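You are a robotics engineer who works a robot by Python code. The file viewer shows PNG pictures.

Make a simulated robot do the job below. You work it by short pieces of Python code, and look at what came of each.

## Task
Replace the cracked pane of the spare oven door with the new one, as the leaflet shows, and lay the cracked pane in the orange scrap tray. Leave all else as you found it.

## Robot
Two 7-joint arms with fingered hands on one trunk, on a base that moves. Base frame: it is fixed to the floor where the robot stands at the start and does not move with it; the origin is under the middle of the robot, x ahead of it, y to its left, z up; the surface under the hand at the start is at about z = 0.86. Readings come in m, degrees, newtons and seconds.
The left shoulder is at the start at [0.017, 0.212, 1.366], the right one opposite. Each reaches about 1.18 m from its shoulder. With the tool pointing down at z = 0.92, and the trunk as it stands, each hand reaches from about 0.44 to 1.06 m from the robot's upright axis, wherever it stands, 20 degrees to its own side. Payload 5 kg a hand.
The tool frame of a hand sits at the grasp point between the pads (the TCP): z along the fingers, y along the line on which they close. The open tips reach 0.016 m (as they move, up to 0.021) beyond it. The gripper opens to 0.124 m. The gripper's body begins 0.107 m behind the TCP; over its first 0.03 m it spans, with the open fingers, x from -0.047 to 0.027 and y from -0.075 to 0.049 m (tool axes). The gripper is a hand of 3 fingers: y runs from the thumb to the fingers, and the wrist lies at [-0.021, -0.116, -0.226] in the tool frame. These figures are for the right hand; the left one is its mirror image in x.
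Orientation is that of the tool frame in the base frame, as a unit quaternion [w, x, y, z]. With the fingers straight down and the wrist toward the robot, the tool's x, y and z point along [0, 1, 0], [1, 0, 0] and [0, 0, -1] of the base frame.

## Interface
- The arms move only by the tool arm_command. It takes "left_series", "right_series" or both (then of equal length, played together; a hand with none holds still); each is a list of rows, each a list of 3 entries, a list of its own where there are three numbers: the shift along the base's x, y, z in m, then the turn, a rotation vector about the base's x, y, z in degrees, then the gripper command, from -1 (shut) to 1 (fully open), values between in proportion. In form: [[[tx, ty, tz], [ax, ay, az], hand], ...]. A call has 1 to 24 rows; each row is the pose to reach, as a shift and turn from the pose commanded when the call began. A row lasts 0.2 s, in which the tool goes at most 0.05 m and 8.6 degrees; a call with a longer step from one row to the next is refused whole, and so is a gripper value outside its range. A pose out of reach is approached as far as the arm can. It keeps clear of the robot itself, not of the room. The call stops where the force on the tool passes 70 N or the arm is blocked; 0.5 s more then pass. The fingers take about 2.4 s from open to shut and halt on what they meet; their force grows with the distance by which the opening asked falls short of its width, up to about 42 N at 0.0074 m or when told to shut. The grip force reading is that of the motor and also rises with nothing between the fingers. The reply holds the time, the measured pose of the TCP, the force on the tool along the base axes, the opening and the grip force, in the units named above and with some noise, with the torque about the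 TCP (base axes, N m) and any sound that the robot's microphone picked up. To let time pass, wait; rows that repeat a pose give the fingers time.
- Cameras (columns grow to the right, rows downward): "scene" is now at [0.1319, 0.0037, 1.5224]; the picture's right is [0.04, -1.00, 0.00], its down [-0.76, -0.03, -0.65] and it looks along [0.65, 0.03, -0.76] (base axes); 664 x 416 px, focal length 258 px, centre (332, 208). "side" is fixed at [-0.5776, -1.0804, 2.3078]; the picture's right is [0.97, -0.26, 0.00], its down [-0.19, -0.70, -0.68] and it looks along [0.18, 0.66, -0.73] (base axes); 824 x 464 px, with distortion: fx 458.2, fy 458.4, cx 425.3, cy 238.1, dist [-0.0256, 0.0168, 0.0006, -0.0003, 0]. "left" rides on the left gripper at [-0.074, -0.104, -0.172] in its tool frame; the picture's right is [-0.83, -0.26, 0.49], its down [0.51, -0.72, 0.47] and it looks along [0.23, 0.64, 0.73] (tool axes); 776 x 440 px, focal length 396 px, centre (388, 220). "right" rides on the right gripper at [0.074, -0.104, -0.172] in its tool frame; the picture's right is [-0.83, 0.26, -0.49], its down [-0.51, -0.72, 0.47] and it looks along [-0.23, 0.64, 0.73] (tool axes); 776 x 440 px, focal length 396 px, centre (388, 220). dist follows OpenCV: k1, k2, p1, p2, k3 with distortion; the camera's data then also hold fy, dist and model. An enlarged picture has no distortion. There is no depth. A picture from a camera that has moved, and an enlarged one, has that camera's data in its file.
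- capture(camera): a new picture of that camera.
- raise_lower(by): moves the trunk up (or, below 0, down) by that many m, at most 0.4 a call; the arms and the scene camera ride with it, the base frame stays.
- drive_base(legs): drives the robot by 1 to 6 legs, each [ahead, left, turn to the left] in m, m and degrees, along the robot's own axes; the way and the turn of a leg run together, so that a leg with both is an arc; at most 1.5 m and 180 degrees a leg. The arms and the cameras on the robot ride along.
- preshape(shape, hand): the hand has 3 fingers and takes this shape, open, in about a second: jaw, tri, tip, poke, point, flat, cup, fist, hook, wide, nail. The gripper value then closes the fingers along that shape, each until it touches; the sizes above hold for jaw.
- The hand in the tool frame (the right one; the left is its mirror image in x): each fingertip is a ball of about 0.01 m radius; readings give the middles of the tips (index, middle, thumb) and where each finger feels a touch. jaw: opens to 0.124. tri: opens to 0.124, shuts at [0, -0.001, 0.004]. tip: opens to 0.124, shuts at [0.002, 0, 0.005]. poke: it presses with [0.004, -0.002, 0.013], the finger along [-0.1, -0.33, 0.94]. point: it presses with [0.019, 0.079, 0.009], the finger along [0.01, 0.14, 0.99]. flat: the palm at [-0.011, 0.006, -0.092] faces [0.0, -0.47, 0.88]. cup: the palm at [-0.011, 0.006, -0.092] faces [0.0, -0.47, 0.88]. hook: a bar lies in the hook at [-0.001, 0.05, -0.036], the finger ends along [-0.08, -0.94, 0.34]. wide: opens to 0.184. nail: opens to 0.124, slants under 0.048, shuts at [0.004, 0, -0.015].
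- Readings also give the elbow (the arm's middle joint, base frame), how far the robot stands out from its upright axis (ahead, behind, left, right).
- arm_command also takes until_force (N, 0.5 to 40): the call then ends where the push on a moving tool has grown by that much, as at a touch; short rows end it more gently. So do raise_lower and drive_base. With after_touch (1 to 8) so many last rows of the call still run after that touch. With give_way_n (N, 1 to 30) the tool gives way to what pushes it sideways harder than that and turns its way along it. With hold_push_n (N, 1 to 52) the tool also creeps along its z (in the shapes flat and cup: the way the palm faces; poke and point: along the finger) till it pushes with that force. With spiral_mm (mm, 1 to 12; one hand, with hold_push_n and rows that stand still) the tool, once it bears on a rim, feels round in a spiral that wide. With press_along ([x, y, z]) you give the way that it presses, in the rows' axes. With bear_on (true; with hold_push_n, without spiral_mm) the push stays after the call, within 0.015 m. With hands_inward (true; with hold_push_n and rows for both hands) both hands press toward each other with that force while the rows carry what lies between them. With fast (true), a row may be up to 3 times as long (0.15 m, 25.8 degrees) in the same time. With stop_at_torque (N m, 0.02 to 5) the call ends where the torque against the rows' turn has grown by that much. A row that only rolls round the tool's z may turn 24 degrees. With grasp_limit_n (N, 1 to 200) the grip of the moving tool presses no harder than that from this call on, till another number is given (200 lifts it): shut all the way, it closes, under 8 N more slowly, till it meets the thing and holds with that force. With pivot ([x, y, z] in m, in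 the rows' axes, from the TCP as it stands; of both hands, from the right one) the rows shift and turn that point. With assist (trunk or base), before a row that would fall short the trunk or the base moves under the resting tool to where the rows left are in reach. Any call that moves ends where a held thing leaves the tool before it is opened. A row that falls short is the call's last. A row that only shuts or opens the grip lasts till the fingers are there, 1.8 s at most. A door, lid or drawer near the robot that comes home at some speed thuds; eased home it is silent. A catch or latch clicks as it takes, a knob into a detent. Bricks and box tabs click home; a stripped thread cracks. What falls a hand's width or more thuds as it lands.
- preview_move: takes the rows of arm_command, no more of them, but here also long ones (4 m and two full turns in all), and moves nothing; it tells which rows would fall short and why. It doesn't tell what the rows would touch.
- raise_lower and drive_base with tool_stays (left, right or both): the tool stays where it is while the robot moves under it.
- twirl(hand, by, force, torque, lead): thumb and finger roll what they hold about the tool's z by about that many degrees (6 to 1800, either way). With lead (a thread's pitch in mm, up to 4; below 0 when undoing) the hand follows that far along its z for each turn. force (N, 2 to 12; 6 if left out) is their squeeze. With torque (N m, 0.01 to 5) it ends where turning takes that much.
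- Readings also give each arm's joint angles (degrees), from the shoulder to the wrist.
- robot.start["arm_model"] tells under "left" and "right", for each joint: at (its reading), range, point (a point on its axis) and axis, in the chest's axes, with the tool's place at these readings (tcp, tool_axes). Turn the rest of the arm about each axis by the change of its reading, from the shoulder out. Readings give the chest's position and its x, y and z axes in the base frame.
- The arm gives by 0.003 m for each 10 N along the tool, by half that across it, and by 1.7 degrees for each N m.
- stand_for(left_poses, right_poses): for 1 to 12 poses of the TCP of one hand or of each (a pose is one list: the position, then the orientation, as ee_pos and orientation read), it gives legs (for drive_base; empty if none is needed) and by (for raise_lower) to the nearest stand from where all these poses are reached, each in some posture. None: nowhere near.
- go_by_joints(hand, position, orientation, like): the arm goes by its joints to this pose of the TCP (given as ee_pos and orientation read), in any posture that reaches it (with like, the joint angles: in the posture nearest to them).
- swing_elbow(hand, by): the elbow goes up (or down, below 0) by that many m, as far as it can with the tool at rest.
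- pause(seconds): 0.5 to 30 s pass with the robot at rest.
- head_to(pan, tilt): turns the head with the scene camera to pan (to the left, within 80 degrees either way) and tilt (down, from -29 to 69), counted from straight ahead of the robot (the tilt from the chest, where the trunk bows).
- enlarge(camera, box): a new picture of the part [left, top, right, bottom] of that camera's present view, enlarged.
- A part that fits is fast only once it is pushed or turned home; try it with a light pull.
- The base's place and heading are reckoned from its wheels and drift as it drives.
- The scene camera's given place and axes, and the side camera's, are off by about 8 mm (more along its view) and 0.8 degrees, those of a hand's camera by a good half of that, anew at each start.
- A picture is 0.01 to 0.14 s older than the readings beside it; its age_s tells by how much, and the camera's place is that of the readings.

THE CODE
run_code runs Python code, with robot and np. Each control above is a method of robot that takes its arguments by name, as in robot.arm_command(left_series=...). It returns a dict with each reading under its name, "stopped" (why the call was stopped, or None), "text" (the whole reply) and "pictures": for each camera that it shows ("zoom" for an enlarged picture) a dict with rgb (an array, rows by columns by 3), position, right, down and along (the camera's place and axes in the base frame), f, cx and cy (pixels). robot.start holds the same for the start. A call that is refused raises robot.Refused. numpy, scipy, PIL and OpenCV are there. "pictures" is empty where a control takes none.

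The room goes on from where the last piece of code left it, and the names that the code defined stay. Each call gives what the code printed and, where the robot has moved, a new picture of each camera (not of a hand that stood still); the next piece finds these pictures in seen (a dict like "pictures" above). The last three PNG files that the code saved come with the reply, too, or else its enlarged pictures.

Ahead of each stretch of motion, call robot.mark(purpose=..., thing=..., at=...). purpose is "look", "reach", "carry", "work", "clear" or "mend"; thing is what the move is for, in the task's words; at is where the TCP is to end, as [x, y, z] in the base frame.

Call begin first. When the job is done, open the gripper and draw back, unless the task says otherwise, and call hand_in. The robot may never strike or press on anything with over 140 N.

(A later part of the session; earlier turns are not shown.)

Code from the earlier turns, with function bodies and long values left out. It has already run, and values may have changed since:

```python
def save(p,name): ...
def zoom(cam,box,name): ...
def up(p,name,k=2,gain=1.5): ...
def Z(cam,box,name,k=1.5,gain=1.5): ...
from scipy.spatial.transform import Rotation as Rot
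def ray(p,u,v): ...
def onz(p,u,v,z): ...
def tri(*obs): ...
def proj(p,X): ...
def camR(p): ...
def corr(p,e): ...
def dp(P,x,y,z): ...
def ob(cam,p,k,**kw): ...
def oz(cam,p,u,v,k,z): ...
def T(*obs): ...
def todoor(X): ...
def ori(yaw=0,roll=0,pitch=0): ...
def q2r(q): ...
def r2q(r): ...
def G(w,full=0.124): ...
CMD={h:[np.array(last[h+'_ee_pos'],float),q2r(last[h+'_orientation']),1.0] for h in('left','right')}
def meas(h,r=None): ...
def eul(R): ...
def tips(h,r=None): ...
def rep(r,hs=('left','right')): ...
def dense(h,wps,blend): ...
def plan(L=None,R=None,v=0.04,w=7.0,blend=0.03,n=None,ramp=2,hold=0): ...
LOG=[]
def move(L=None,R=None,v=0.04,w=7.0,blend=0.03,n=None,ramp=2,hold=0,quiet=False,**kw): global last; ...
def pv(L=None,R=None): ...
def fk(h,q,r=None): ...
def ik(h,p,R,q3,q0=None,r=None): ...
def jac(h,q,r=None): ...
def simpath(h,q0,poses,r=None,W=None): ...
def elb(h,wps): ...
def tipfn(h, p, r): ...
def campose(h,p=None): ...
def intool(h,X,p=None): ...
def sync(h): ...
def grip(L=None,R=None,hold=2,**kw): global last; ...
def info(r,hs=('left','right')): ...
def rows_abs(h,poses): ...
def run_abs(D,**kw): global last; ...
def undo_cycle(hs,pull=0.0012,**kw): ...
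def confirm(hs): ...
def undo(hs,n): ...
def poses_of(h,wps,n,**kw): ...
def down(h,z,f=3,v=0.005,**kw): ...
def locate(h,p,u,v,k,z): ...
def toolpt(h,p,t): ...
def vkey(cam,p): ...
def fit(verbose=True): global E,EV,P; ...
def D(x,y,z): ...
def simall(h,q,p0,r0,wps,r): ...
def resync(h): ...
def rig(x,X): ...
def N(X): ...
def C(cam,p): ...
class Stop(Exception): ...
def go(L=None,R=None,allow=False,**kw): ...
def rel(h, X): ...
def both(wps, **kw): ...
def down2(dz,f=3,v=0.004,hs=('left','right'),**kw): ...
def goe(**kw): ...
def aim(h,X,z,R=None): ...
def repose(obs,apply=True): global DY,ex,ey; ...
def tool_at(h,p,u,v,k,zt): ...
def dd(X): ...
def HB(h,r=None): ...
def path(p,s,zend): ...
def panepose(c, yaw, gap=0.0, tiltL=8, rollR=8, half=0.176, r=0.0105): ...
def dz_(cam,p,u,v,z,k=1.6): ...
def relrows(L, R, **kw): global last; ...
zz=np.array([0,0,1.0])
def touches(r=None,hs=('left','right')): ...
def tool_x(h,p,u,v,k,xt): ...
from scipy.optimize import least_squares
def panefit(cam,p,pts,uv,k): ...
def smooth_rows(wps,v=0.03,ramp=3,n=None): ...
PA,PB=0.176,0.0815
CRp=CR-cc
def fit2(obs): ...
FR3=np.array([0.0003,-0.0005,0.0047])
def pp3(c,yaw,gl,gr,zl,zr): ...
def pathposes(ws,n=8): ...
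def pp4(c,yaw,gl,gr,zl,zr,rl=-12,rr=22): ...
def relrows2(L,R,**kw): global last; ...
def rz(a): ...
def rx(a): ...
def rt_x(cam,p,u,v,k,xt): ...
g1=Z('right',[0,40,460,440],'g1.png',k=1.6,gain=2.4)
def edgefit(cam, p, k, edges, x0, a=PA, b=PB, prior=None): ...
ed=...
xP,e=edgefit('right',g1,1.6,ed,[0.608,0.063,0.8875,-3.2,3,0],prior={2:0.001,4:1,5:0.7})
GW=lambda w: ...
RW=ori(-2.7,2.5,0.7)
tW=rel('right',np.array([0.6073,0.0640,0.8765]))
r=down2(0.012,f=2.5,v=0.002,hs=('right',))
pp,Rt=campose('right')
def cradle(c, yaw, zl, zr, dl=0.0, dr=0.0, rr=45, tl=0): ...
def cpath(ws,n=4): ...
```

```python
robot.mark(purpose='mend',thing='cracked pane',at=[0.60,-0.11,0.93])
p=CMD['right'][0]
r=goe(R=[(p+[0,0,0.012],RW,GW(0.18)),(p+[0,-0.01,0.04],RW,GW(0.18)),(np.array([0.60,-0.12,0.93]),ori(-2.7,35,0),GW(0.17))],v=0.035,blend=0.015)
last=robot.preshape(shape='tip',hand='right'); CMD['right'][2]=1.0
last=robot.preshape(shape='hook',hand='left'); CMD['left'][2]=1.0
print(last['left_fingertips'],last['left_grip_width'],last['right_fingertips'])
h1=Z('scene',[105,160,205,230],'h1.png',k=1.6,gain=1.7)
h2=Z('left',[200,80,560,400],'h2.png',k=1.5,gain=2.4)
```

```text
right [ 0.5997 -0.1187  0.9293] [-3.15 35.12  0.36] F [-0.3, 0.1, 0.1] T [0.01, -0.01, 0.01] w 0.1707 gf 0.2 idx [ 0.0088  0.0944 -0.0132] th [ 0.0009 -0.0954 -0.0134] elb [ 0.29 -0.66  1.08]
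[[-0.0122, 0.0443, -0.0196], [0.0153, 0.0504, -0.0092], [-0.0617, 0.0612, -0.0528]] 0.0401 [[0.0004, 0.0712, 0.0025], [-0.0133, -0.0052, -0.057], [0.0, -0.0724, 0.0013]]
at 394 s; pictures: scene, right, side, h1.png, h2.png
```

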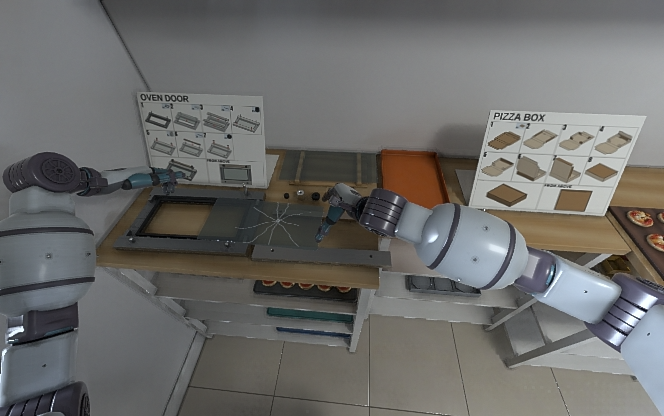

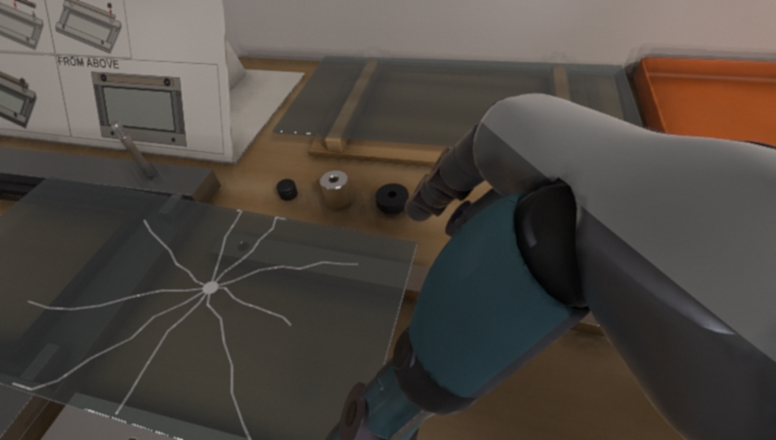

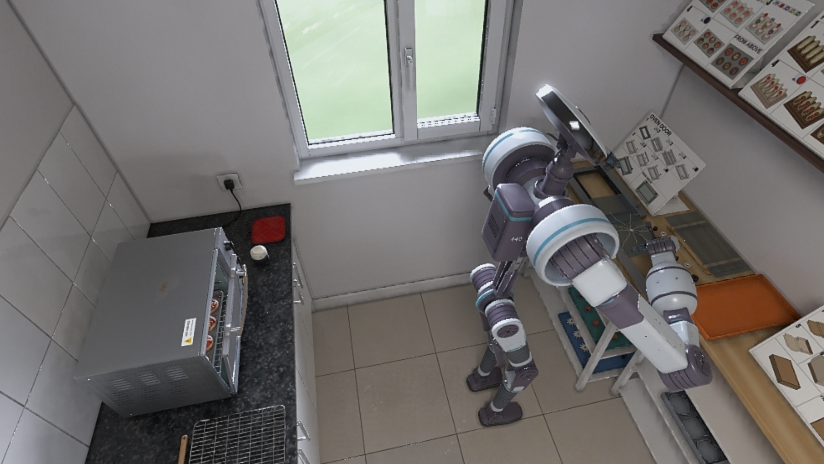

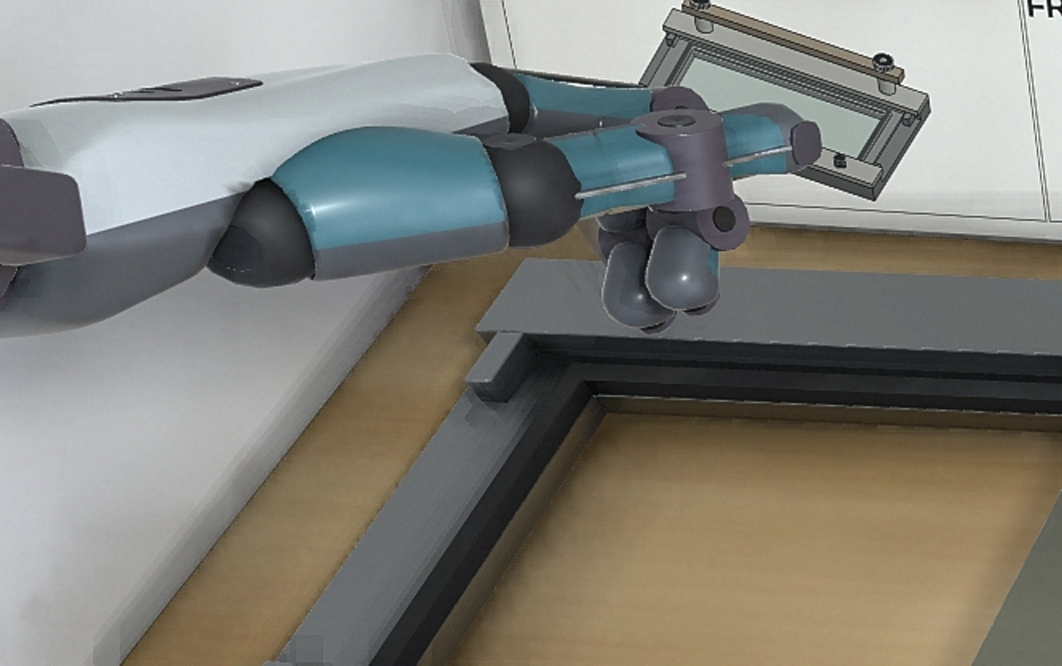

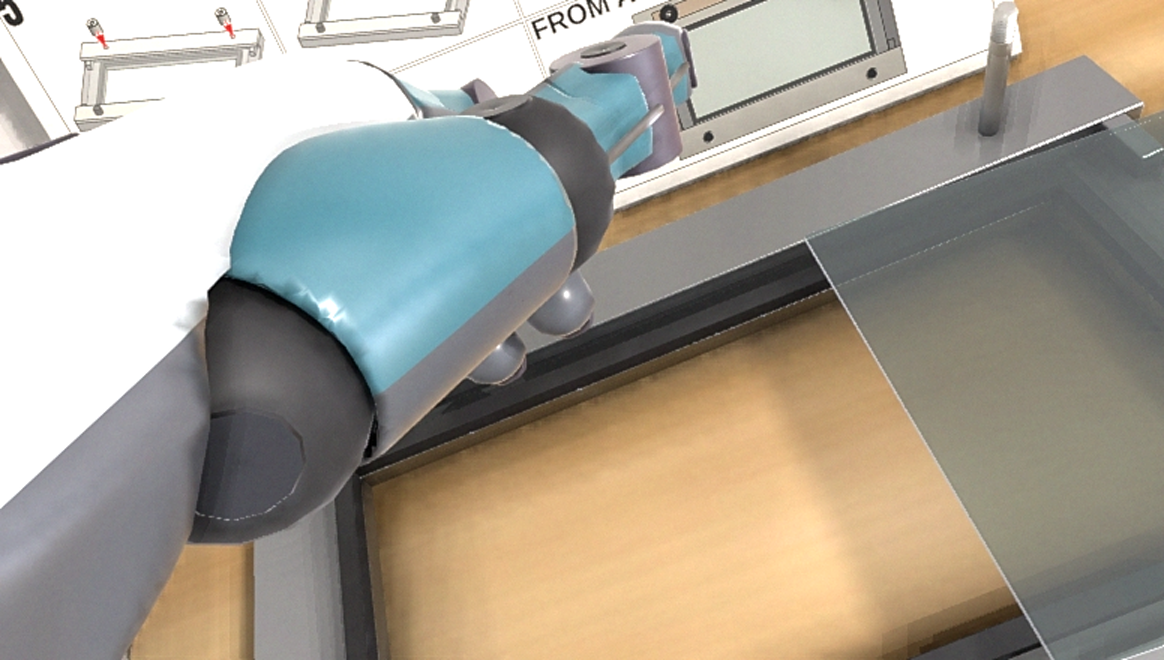

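```python
pr=robot.capture(camera='right')['pictures']['right']
ed={'left':[(47,178),(0,213)],'far':[(47,178),(240,210),(416,242)],'near':[(0,383),(150,427)],'right':[(416,242),(385,360)],tuple(CRp[0][:2]):[(210,288)]}
xP,e=edgefit('right',pr,1,ed,[0.607,0.062,0.886,-2.7,3,0],prior={2:0.001,4:1,5:0.7}); print(xP,e,'FR',oz('right',pr,416,242,1,0.876),oz('right',pr,385,360,1,0.876))
YW=-2.7; pa=rz(YW).apply([0,1,0]); pb=rz(YW).apply([1,0,0]); c0=np.array([0.6075,0.062,0])
FLj=np.array([0.0041,0.0492,0.005]); RLj=ori(YW+90,0,22); RRc=ori(YW,40,0)
def tcpL(X,R=None): return np.array(X)-(R or RLj).apply(FLj)
def tcpR(X,R=None): return np.array(X)-(R or RRc).apply(FR3)
c1=c0+0.052*pa
fl=c1+(PA+0.020)*pa; fl[2]=0.882; fr=c0-(PA+0.022)*pa; fr[2]=0.8765
robot.mark(purpose='reach',thing='cracked pane',at=tcpR(fr).tolist())
last=robot.preshape(shape='jaw',hand='left'); CMD['left'][2]=1.0
r=goe(L=[(tcpL(fl)+[0,0.02,0.06],ori(45,-5,12),G(0.095)),(tcpL(fl)+[0,0,0.03],RLj,G(0.08)),(tcpL(fl),RLj,G(0.08))],
      R=[(tcpR(fr)+[0,0,0.04],RRc,G(0.07)),(tcpR(fr)+[0,0,0.022],RRc,G(0.04)),(tcpR(fr),RRc,G(0.04))],v=[0.03,0.03,0.009],w=7,blend=0.012); touches()
for h in ('left','right'):
    pp,Rt=campose(h); print(h,[(pp+Rt.apply(t)).round(4) for t in r[h+'_fingertips']])
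print(fl,fr)
```

```text
[ 0.607   0.0641  0.8861 -2.4891  1.8533  1.294 ] 1.05 FR [ 0.682  -0.1149  0.876 ] [ 0.5877 -0.1114  0.876 ]
  left [0.6205 0.2674 0.9041] [87.18 -0.22 22.2 ] F [-0.1, 0.1, -1.0] T [0.0, 0.01, 0.0] w 0.0817 gf 0.0 idx [-0.0079  0.0498  0.0048] th [-0.0003 -0.051   0.0029] elb [0.26 0.04 0.95]
  right [ 0.5974 -0.1404  0.8799] [-2.99 40.21  0.45] F [-0.1, 0.5, 0.4] T [-0.03, -0.02, 0.0] w 0.0413 gf 0.1 idx [0.0004 0.03   0.005 ] th [ 0.     -0.0305  0.0031] elb [ 0.26 -0.68  1.07]
left [array([0.6306, 0.3112, 0.8808]), array([0.607 , 0.3129, 0.881 ]), array([0.6183, 0.2191, 0.9207])]
right [array([ 0.6275, -0.1383,  0.8761]), array([ 0.5914, -0.1864,  0.9142]), array([ 0.567 , -0.1369,  0.8777])]
[0.6192 0.3097 0.882 ] [ 0.5982 -0.1358  0.8765]
at 402 s; pictures: scene, right, left, side
```

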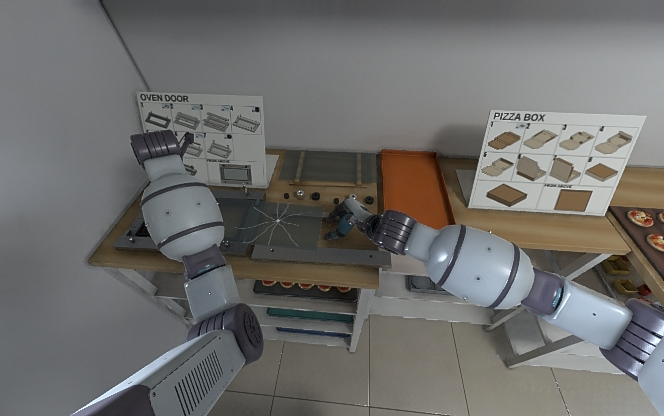

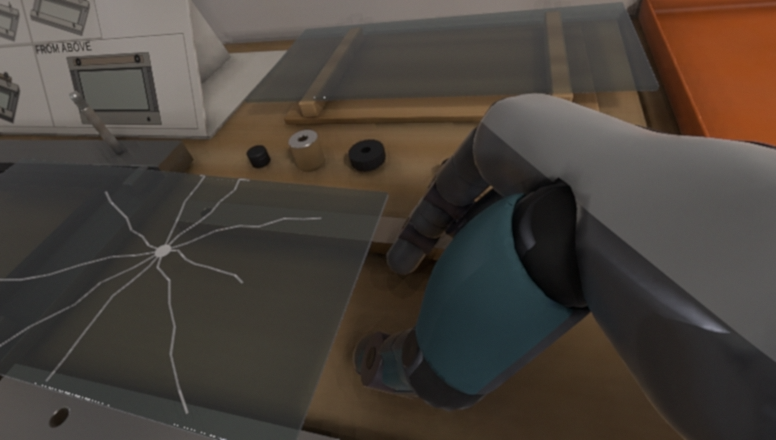

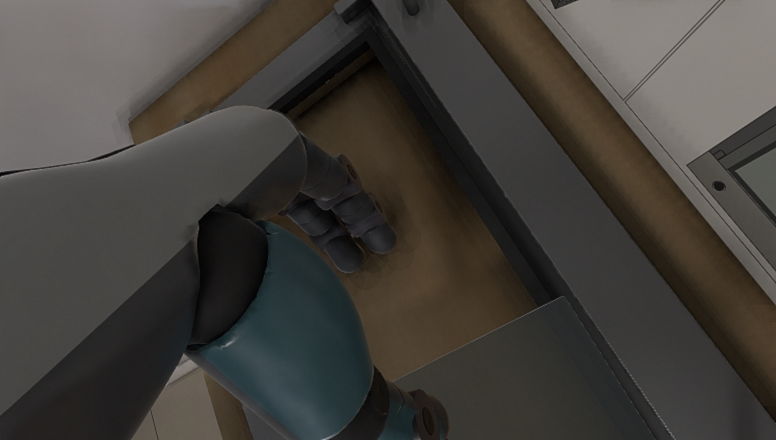

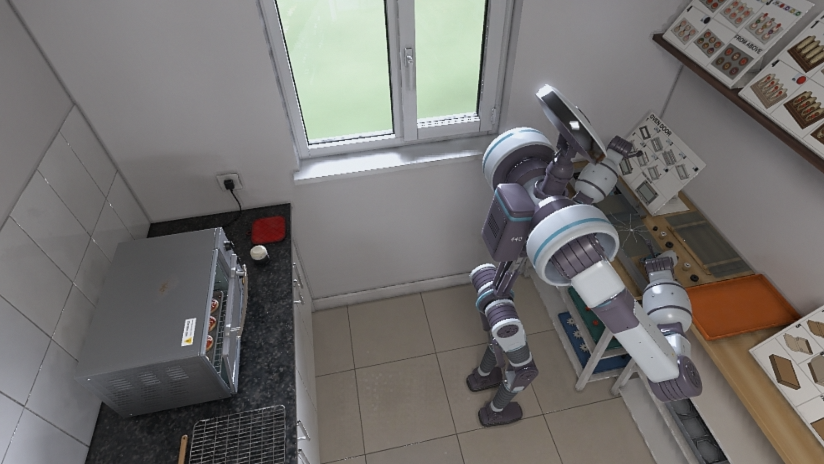

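```python
robot.mark(purpose='mend',thing='cracked pane',at=(CMD['right'][0]+0.066*pa).tolist())
r=go(L=[(CMD['left'][0]-[0,0,0.001],),(CMD['left'][0]-[0,0,0.0065],)],R=[(CMD['right'][0]+0.04*pa-[0,0,0.001],),(CMD['right'][0]+0.066*pa-[0,0,0.001],)],v=0.007,ramp=2,hold=2,allow=True,blend=0.003); touches()
for h in ('left','right'):
    pp,Rt=campose(h); print(h,[(pp+Rt.apply(t)).round(4) for t in r[h+'_fingertips']])
k1=Z('left',[270,130,640,380],'k1.png',k=1.5,gain=2.6)
k2=Z('right',[230,150,470,440],'k2.png',k=1.5,gain=2.6)
```

```text
left [0.621  0.2663 0.8971] [87.23 -0.24 22.14] F [-0.13, -0.13, -0.04] T [0.0, -0.02, 0.0] w 0.0817 gf 0.0 idx [-0.0079  0.0498  0.0048] th [-0.0003 -0.051   0.0029] elb [0.26 0.05 0.95]
  right [ 0.6016 -0.0715  0.8789] [-3.02 40.25  0.38] F [-0.22, -0.41, -0.36] T [0.0, 0.01, 0.0] w 0.0349 gf 1.9 idx [0.0018 0.026  0.0042] th [ 0.0006 -0.0269  0.0032] elb [ 0.28 -0.63  1.04]
left [array([0.6312, 0.3102, 0.8739]), array([0.6075, 0.3118, 0.874 ]), array([0.6189, 0.218 , 0.9136])]
right [array([ 0.6278, -0.0686,  0.8767]), array([ 0.5955, -0.1243,  0.9204]), array([ 0.5748, -0.0677,  0.877 ])]
at 406 s; pictures: scene, right, left, side, k1.png, k2.png
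```

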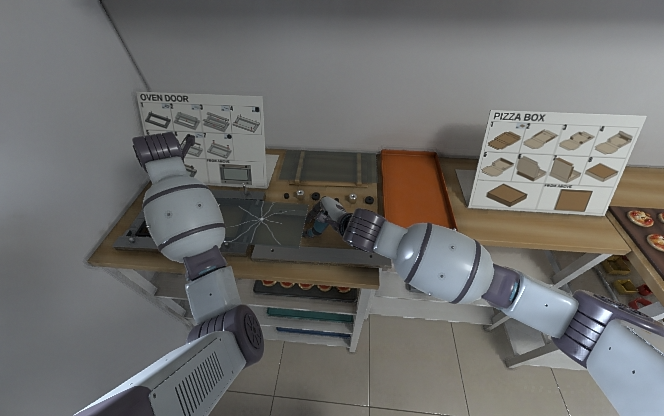

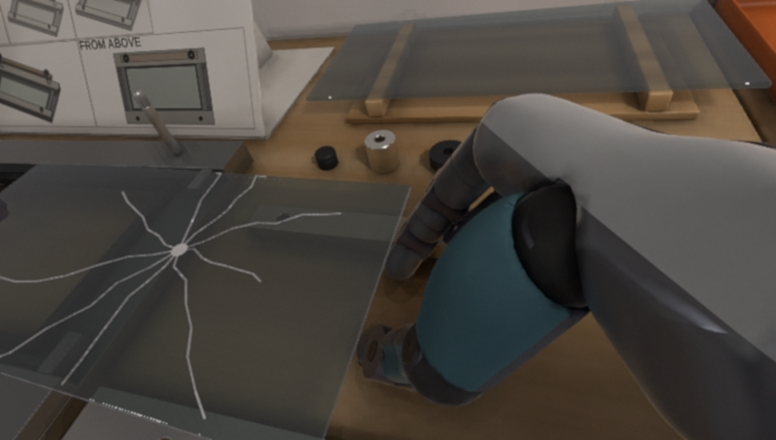

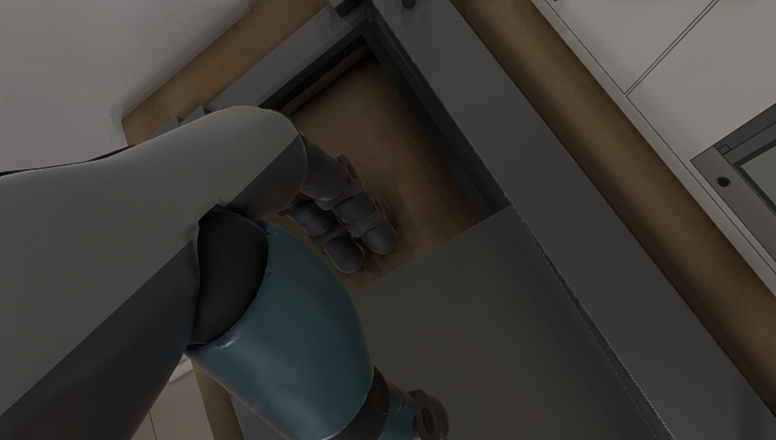

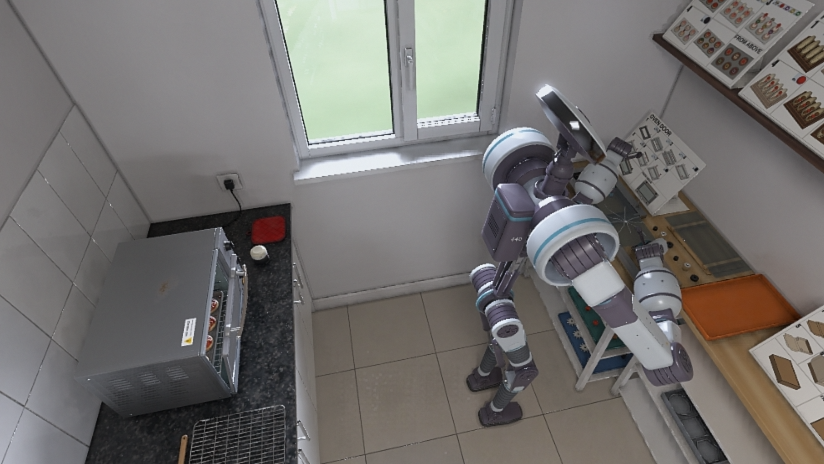

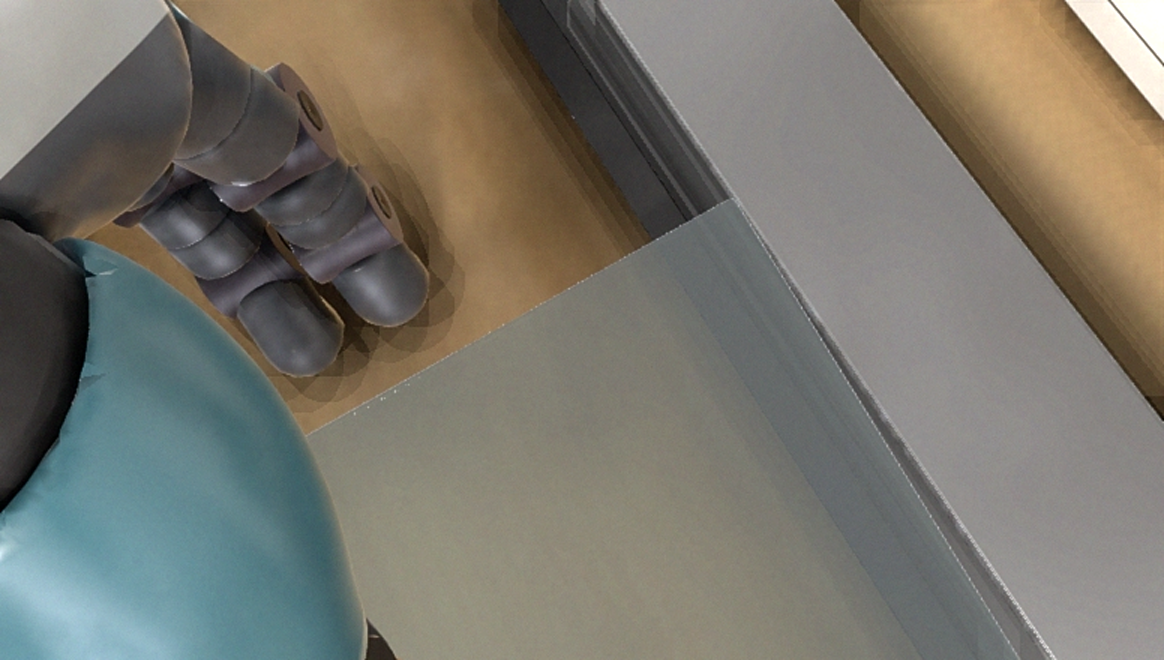

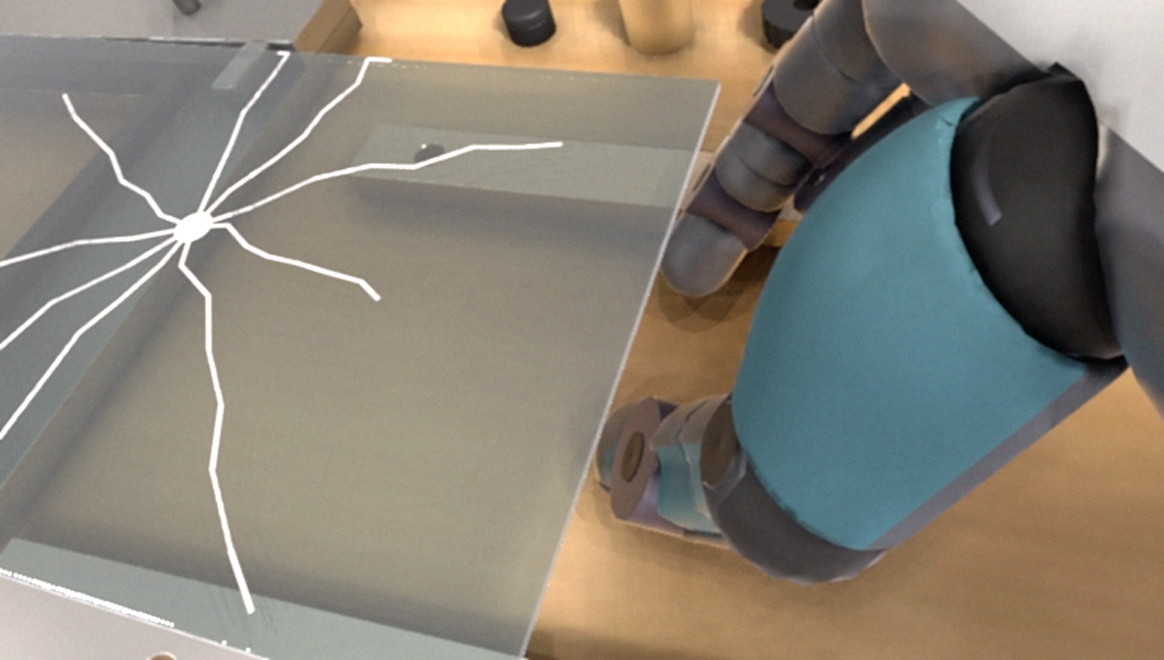

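```python
r_=robot.capture(camera='right'); print({k:r_.get(k) for k in ('clock','right_grip_width','right_gripper_force','right_fingertips','right_touch')})
print('left cam: FL',oz('left',k1,733,198,1.5,0.8855),'edge',oz('left',k1,308,435,1.5,0.887),'far edge',oz('left',k1,1020,658,1.5,0.887))
print('right cam: FR',oz('right',k2,719,81,1.5,0.890),'NR',oz('right',k2,523,657,1.5,0.890))
for q in LOG[-22:]: print(q['clock'],q['left_shape'],q['left_grip_width'],q['left_gripper_force'],[t is not None for t in q.get('left_touch',[])],'|',q['right_shape'],q['right_grip_width'],q['right_gripper_force'],[t is not None for t in q.get('right_touch',[])])
```

```text
{'clock': None, 'right_grip_width': None, 'right_gripper_force': None, 'right_fingertips': None, 'right_touch': None}
left cam: FL [0.7036 0.2827 0.8855] edge [0.6042 0.2883 0.887 ] far edge [0.6985 0.1927 0.887 ]
right cam: FR [ 0.678  -0.0672  0.89  ] NR [ 0.5288 -0.0592  0.89  ]
346.5 jaw 0.0805 0.1 [True, True, False] | tip 0.0599 0.1 [True, False, True]
348.1 jaw 0.0793 0.0 [True, True, False] | tip 0.0596 0.1 [True, False, True]
349.2 jaw 0.0754 0.0 [True, True, False] | tip 0.0596 0.0 []
351.0 jaw 0.0797 0.0 [] | tip 0.0599 0.0 []
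352.4 jaw 0.08 0.1 [True, False, False] | tip 0.0603 0.0 [False, False, True]
354.3 jaw 0.0828 0.0 [True, True, False] | tip 0.0597 0.1 [True, False, True]
356.3 jaw 0.0794 0.2 [True, True, False] | tip 0.0603 0.1 [True, False, True]
361.2 jaw 0.0799 0.1 [] | tip 0.0594 0.0 []
366.2 tip 0.0391 0.2 [] | tip 0.0336 0.1 []
367.7 tip 0.0399 0.0 [] | tip 0.0336 0.0 []
369.7 tip 0.0389 0.0 [True, False, True] | tip 0.0332 0.1 [True, False, True]
372.2 tip 0.0357 1.5 [True, False, True] | tip 0.0295 0.6 [True, False, True]
375.8 tip 0.0425 0.0 [] | tip 0.0333 0.0 []
377.5 tip 0.0425 0.0 [] | tip 0.0333 0.1 []
379.4 tip 0.0349 0.1 [] | tip 0.0333 0.1 []
381.2 tip 0.0397 0.2 [] | tip 0.0333 0.2 []
384.3 tip 0.0397 0.0 [] | wide 0.1834 0.0 []
385.7 tip 0.0397 0.0 [] | wide 0.173 0.1 []
387.2 tip 0.0397 0.1 [] | wide 0.1726 0.1 [False, False, True]
389.5 tip 0.0397 0.1 [] | wide 0.1707 0.2 []
402.1 jaw 0.0817 0.0 [] | tip 0.0413 0.1 []
405.5 jaw 0.0817 0.0 [] | tip 0.0349 1.9 []
at 406 s; pictures: none, as the robot has not moved
```

```python
robot.mark(purpose='work',thing='cracked pane',at=(CMD['right'][0]+0.013*pa).tolist())
pL,pR=CMD['left'][0].copy(),CMD['right'][0].copy()
r=go(L=[(pL-0.019*pa+0.002*pb-0.0005*zz,),(pL-0.033*pa+0.002*pb-0.0005*zz,)],R=[(pR-0.002*pb+0.0005*pa,RRc,G(0.045)),(pR-0.002*pb+0.012*pa,RRc,G(0.045))],v=[0.005,0.0025],ramp=1,hold=2,allow=True,blend=0.002); touches()
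for h in ('left','right'):
    pp,Rt=campose(h); print(h,[(pp+Rt.apply(t)).round(4) for t in r[h+'_fingertips']])
k1=Z('left',[270,130,640,440],'k1.png',k=1.5,gain=2.6)
k2=Z('right',[230,150,470,440],'k2.png',k=1.5,gain=2.6)
```

```text
left [0.6213 0.2378 0.8973] [87.53 -0.23 22.15] F [0.8, 12.27, -2.65] T [-0.01, 0.02, 0.11] w 0.0807 gf 0.0 idx [-0.0093  0.0514  0.0035] th [-0.0003 -0.051   0.0029] elb [0.25 0.04 0.95]
  right [ 0.5997 -0.0654  0.8771] [-3.32 40.1   0.51] F [-1.31, -11.84, -2.03] T [0.11, 0.01, 0.0] w 0.0469 gf 0.1 idx [0.0005 0.032  0.0052] th [-0.0015 -0.0343  0.0027] elb [ 0.28 -0.62  1.04]
   > left_touch: [[-0.01, 0.05, -0.0127], -, -]
   > right_touch: [[0.0072, 0.0376, -0.0054], -, [0.0059, -0.036, -0.0001]]
   left touch [0.6327 0.2882 0.8917] offset [ 0.8  4.8 15.5] elev 72.7
   right touch [ 0.6381 -0.065   0.8865] offset [ 5.6 -2.  12.4] elev 64.5
   right touch [ 0.5647 -0.0588  0.8821] offset [-1.5  3.9  6.9] elev 58.7
left [array([0.6327, 0.2837, 0.8747]), array([0.6077, 0.2815, 0.8743]), array([0.6195, 0.1895, 0.9138])]
right [array([ 0.6318, -0.0633,  0.8732]), array([ 0.5924, -0.1119,  0.9121]), array([ 0.5654, -0.063 ,  0.8743])]
at 409 s; pictures: scene, right, left, side, k1.png, k2.png
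```

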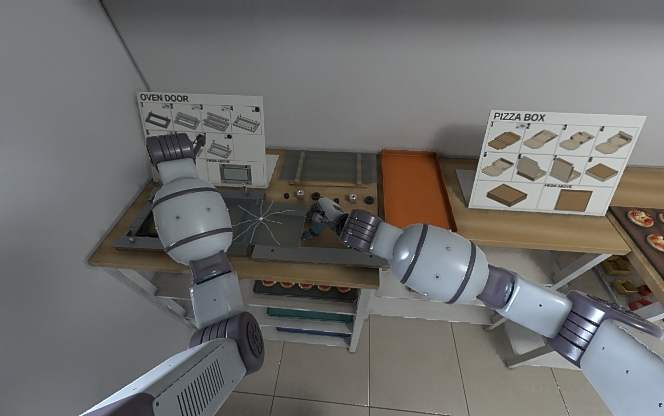

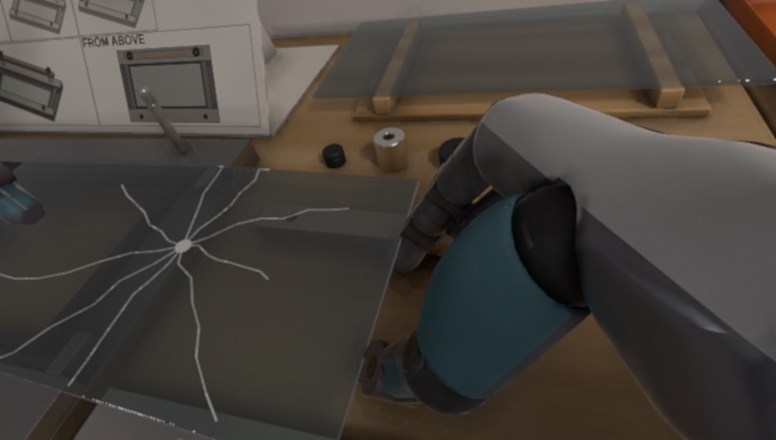

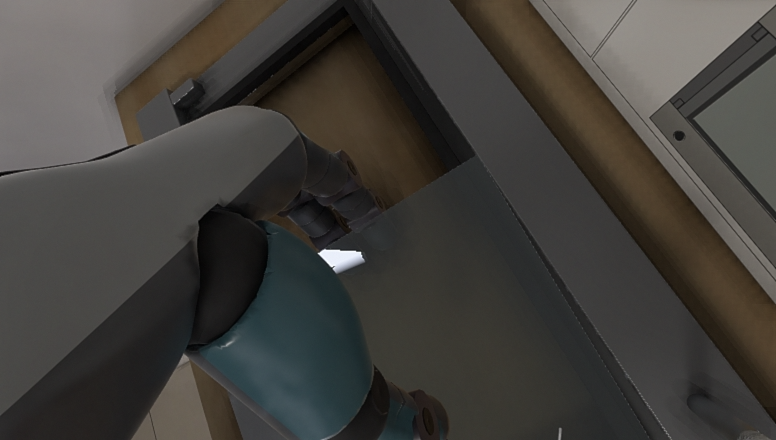

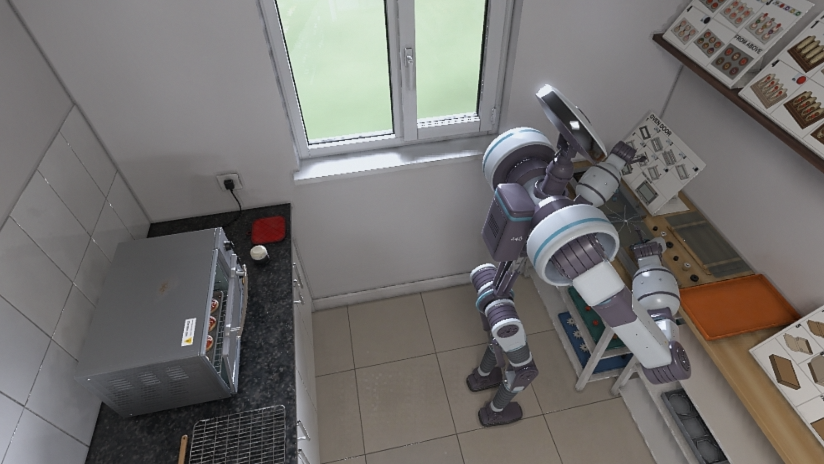

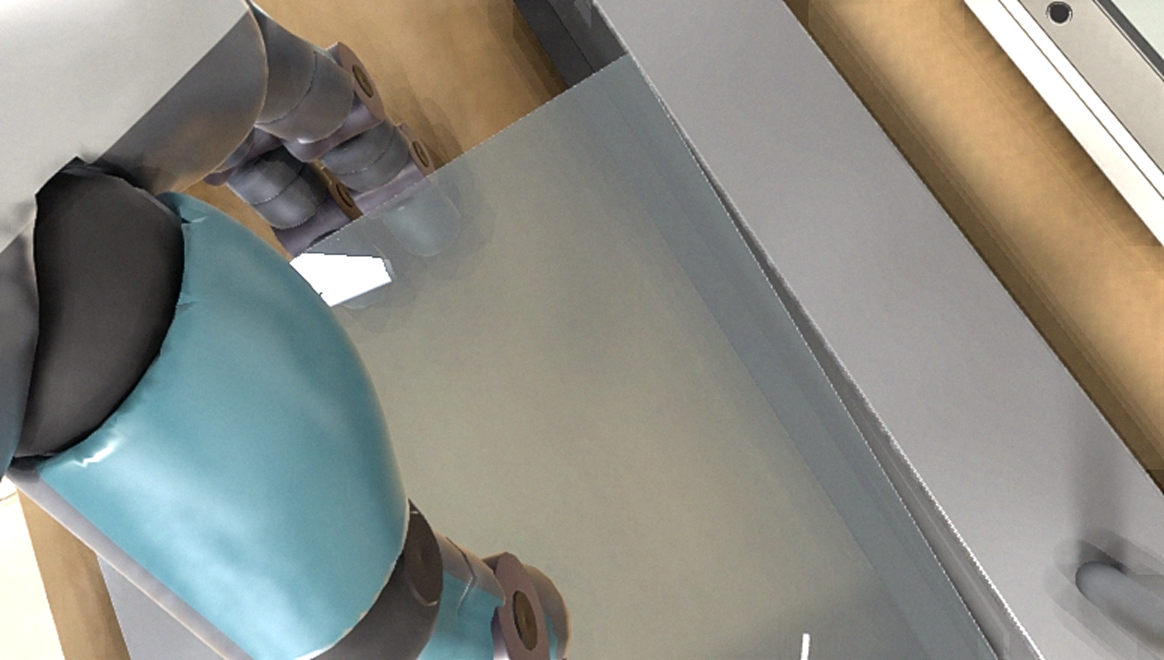

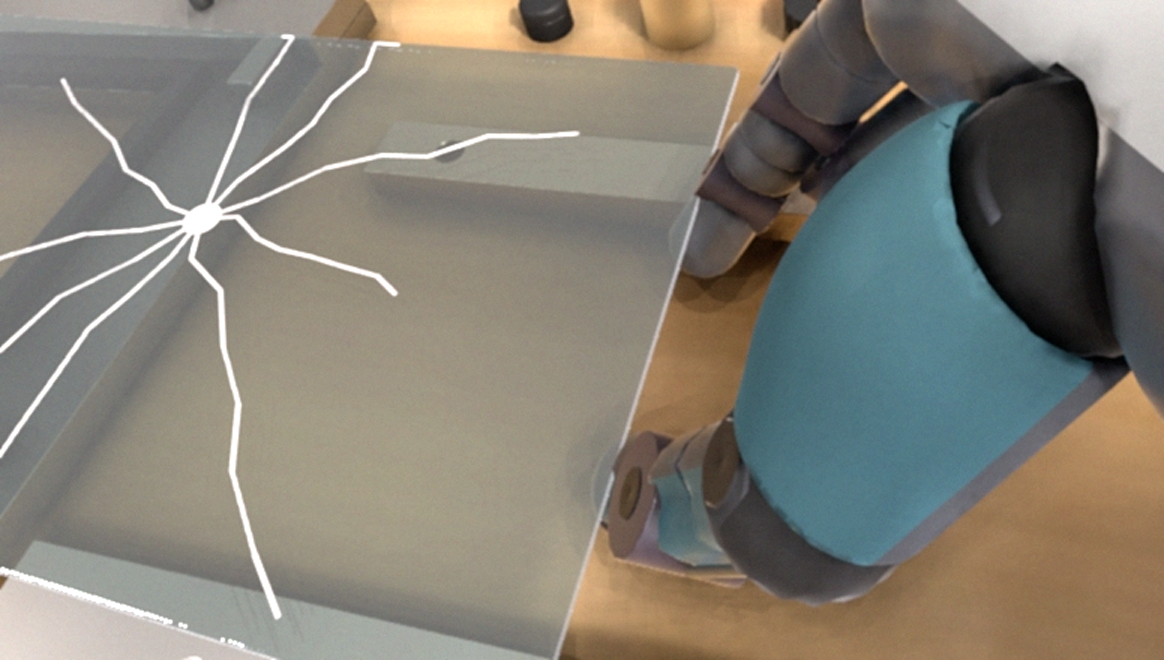

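```python
pL,pR=CMD['left'][0].copy(),CMD['right'][0].copy(); RRc2=Rot.from_rotvec(np.radians(2.0)*pa)*RRc
robot.mark(purpose='carry',thing='cracked pane',at=(pR+0.034*zz).tolist())
r=go(L=[(pL+0.018*zz,),(pL+0.033*zz,)],R=[(pR+0.019*zz,RRc,G(0.045)),(pR+0.036*zz+0.003*pa,RRc2,G(0.07))],v=0.004,ramp=2,hold=3,allow=True,blend=0.002); touches()
for h in ('left','right'):
    pp,Rt=campose(h); print(h,[(pp+Rt.apply(t)).round(4) for t in r[h+'_fingertips']])
k1=Z('left',[270,130,640,440],'k1.png',k=1.5,gain=2.6)
k2=Z('right',[230,150,470,440],'k2.png',k=1.5,gain=2.6)
```

```text
left [0.6209 0.2387 0.9286] [87.68 -0.09 22.04] F [0.21, 13.19, -3.11] T [-0.02, 0.04, 0.15] w 0.0824 gf 0.1 idx [-0.0078  0.0515  0.0051] th [-0.0003 -0.051   0.0029] elb [0.27 0.02 0.96]
  right [ 0.6011 -0.0628  0.9121] [-5.47 39.8   2.63] F [-0.19, -13.01, -0.61] T [0.15, -0.02, -0.43] w 0.0462 gf 7.9 idx [0.0009 0.0267 0.0036] th [-0.0014 -0.0274  0.0018] elb [ 0.3  -0.62  1.05]
   > left_touch: [[-0.0084, 0.0488, -0.0108], -, -]
   > right_touch: [[0.0089, 0.0377, -0.0097], -, [0.0082, -0.0325, -0.0068]]
   left touch [0.632 0.287 0.922] offset [ 0.7  3.5 15.7] elev 77.3
   right touch [ 0.6409 -0.0648  0.9249] offset [11.3 -3.1 15. ] elev 51.9
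   right touch [ 0.5709 -0.059   0.9245] offset [-4.6  2.2 12.9] elev 68.7
left [array([0.6305, 0.2842, 0.9046]), array([0.607 , 0.2824, 0.9058]), array([0.6192, 0.1904, 0.9451])]
right [array([ 0.6279, -0.0616,  0.9089]), array([ 0.5964, -0.1117,  0.9521]), array([ 0.5737, -0.0609,  0.9107])]
at 412 s; pictures: scene, right, left, side, k1.png, k2.png
```

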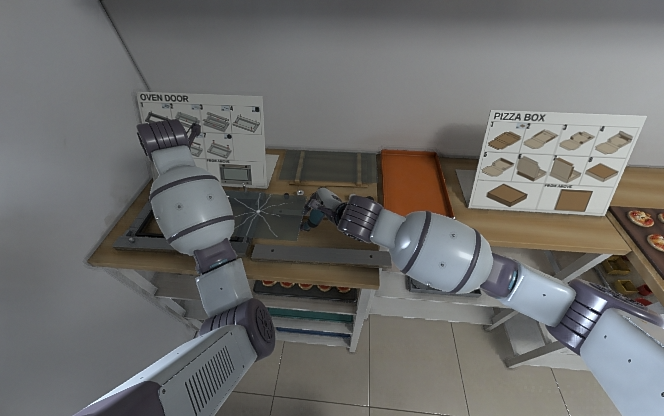

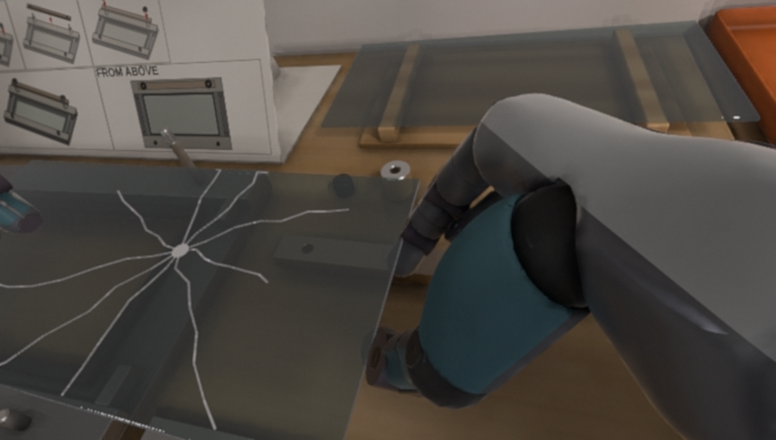

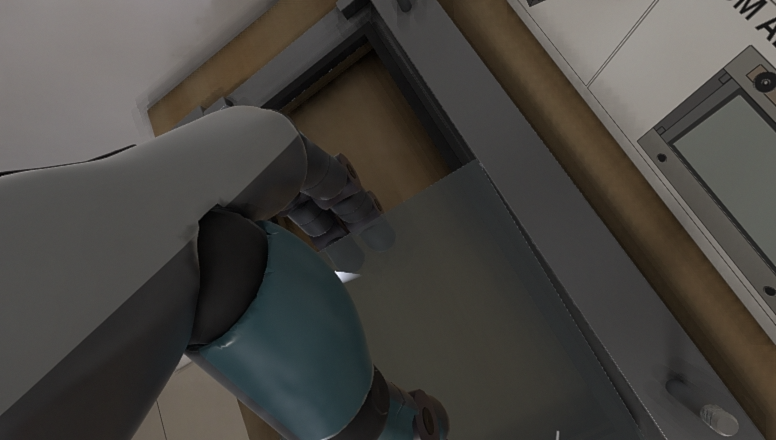

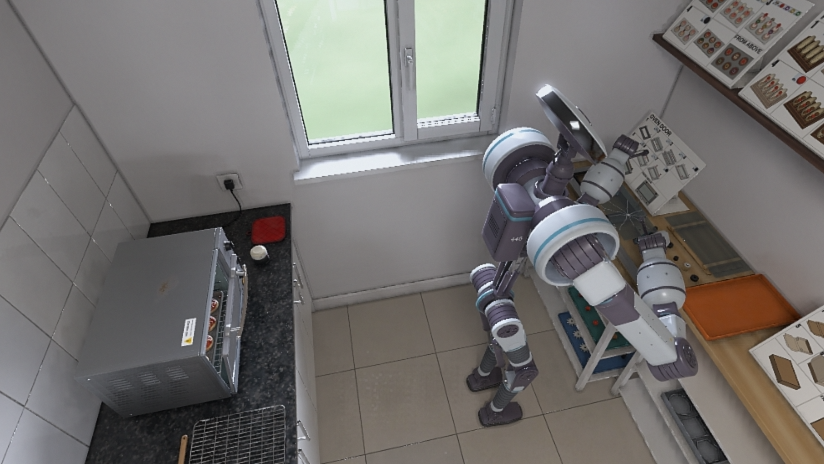

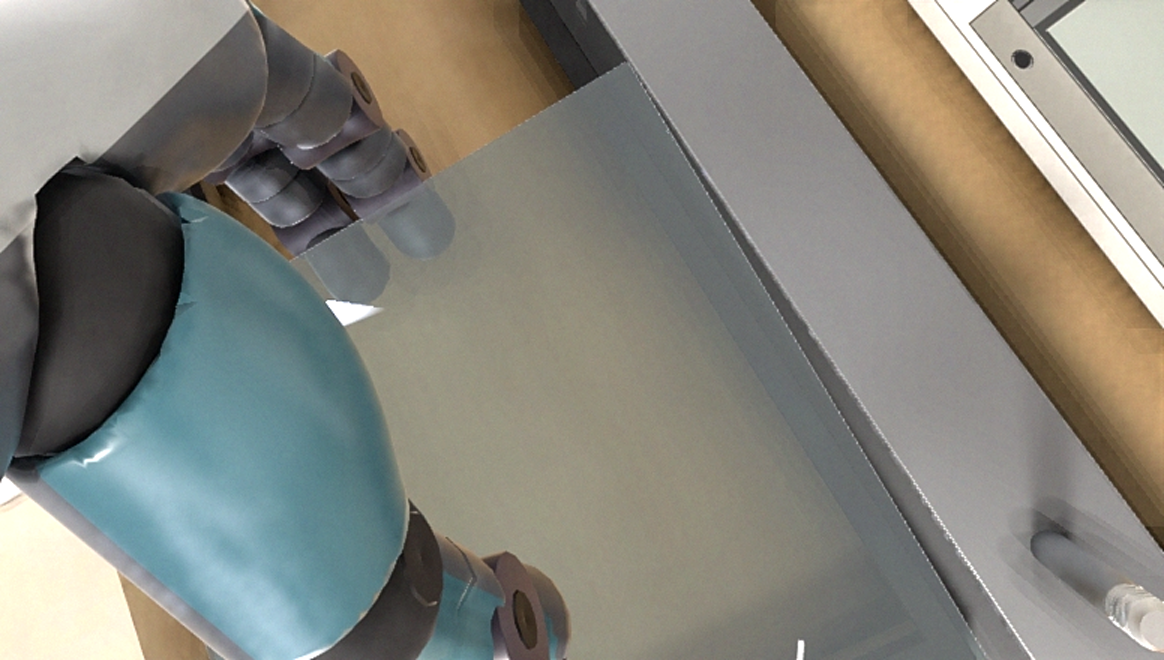

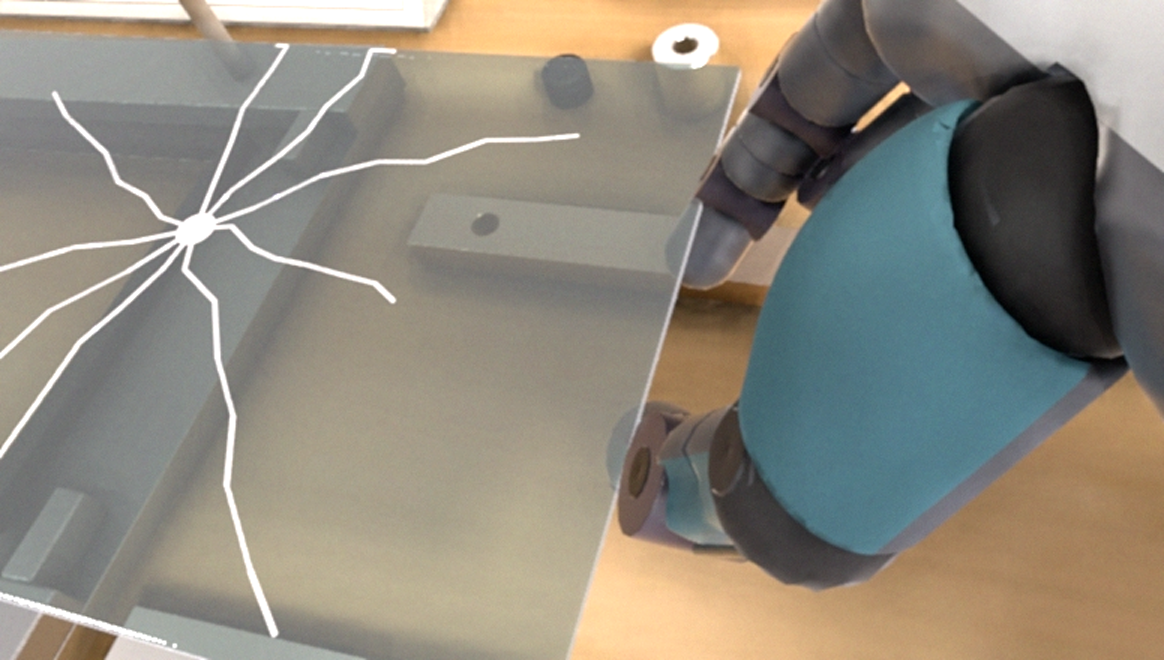

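```python
from scipy.interpolate import PchipInterpolator
def rigid_setup(c,yaw):
    global RB
    RB=dict(c=np.array(c,float),yaw=yaw,P={h:(CMD[h][0].copy(),CMD[h][1]) for h in ('left','right')})
def rigid_pose(w):
    # w = centre x, y, dz, yaw
    Rz=rz(w[3]-RB['yaw']); c=np.array([w[0],w[1],RB['c'][2]+w[2]])
    return {h:(c+Rz.apply(p-RB['c']),Rz*R) for h,(p,R) in RB['P'].items()}
def rigid_curve(ws):
    W=np.array(ws,float); d=np.linalg.norm(np.diff(W[:,:3],axis=0),axis=1)+np.abs(np.radians(np.diff(W[:,3])))*0.12; u=np.r_[0,np.cumsum(d)]
    return PchipInterpolator(u,W),u[-1]
def rigid_run(f,s0,s1,n,ramp=3,**kw):
    sp=np.array([min(1,(i+1)/(ramp+1),(n-i)/(ramp+1)) for i in range(n)]); ss=s0+(s1-s0)*np.cumsum(sp)/sp.sum()
    ps=[rigid_pose(f(s)) for s in ss]
    r=run_abs({h:[(p[h][0],p[h][1],CMD[h][2]) for p in ps] for h in ('left','right')},**kw); info(r); touches(); return r
rigid_setup([0.611,0.112,0.923],-3.2)
fC,SC=rigid_curve([(0.611,0.112,0,-3.2),(0.607,0.02,0.004,-5),(0.605,-0.09,0.005,-14),(0.61,-0.25,0.005,-38),(0.635,-0.38,0.005,-72),(0.665,-0.418,0.005,-91),(0.72,-0.421,0.005,-92.7)]); print(SC)
ps=[rigid_pose(fC(s)) for s in np.linspace(0,SC,21)[1:]]
txt=robot.preview_move(**{h+'_series':rows_abs(h,[(p[h][0],p[h][1],CMD[h][2]) for p in ps]) for h in ('left','right')})['text']; print(txt)
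assert 'every row is in reach' in txt
robot.mark(purpose='carry',thing='cracked pane',at=ps[-1]['right'][0].tolist())
r=rigid_run(fC,0,0.20,20,ramp=4); print(r['left_joint angles'],r['right_joint angles'])
```

```text
0.7856015956118487
left hand would fall short: row 20 (row 20: joint 2 at its end (1 is at the shoulder); short by 0.01 m and 0.0 degrees; the last pose is in reach with the trunk moved by -0.05 m; with assist the robot looks for a place from which the rows are in reach)
left fingertips at the last pose, as now bent (base frame): [[0.885, -0.44, 0.912], [0.884, -0.416, 0.913], [0.792, -0.428, 0.952]]
right fingertips at the last pose, as now bent (base frame): [[0.552, -0.439, 0.917], [0.501, -0.407, 0.96], [0.551, -0.384, 0.918]]
Traceback (most recent call last):
  File "code143", line 20, in <module>
    assert 'every row is in reach' in txt
           ^^^^^^^^^^^^^^^^^^^^^^^^^^^^^^
AssertionError
at 412 s; pictures: scene, side
```

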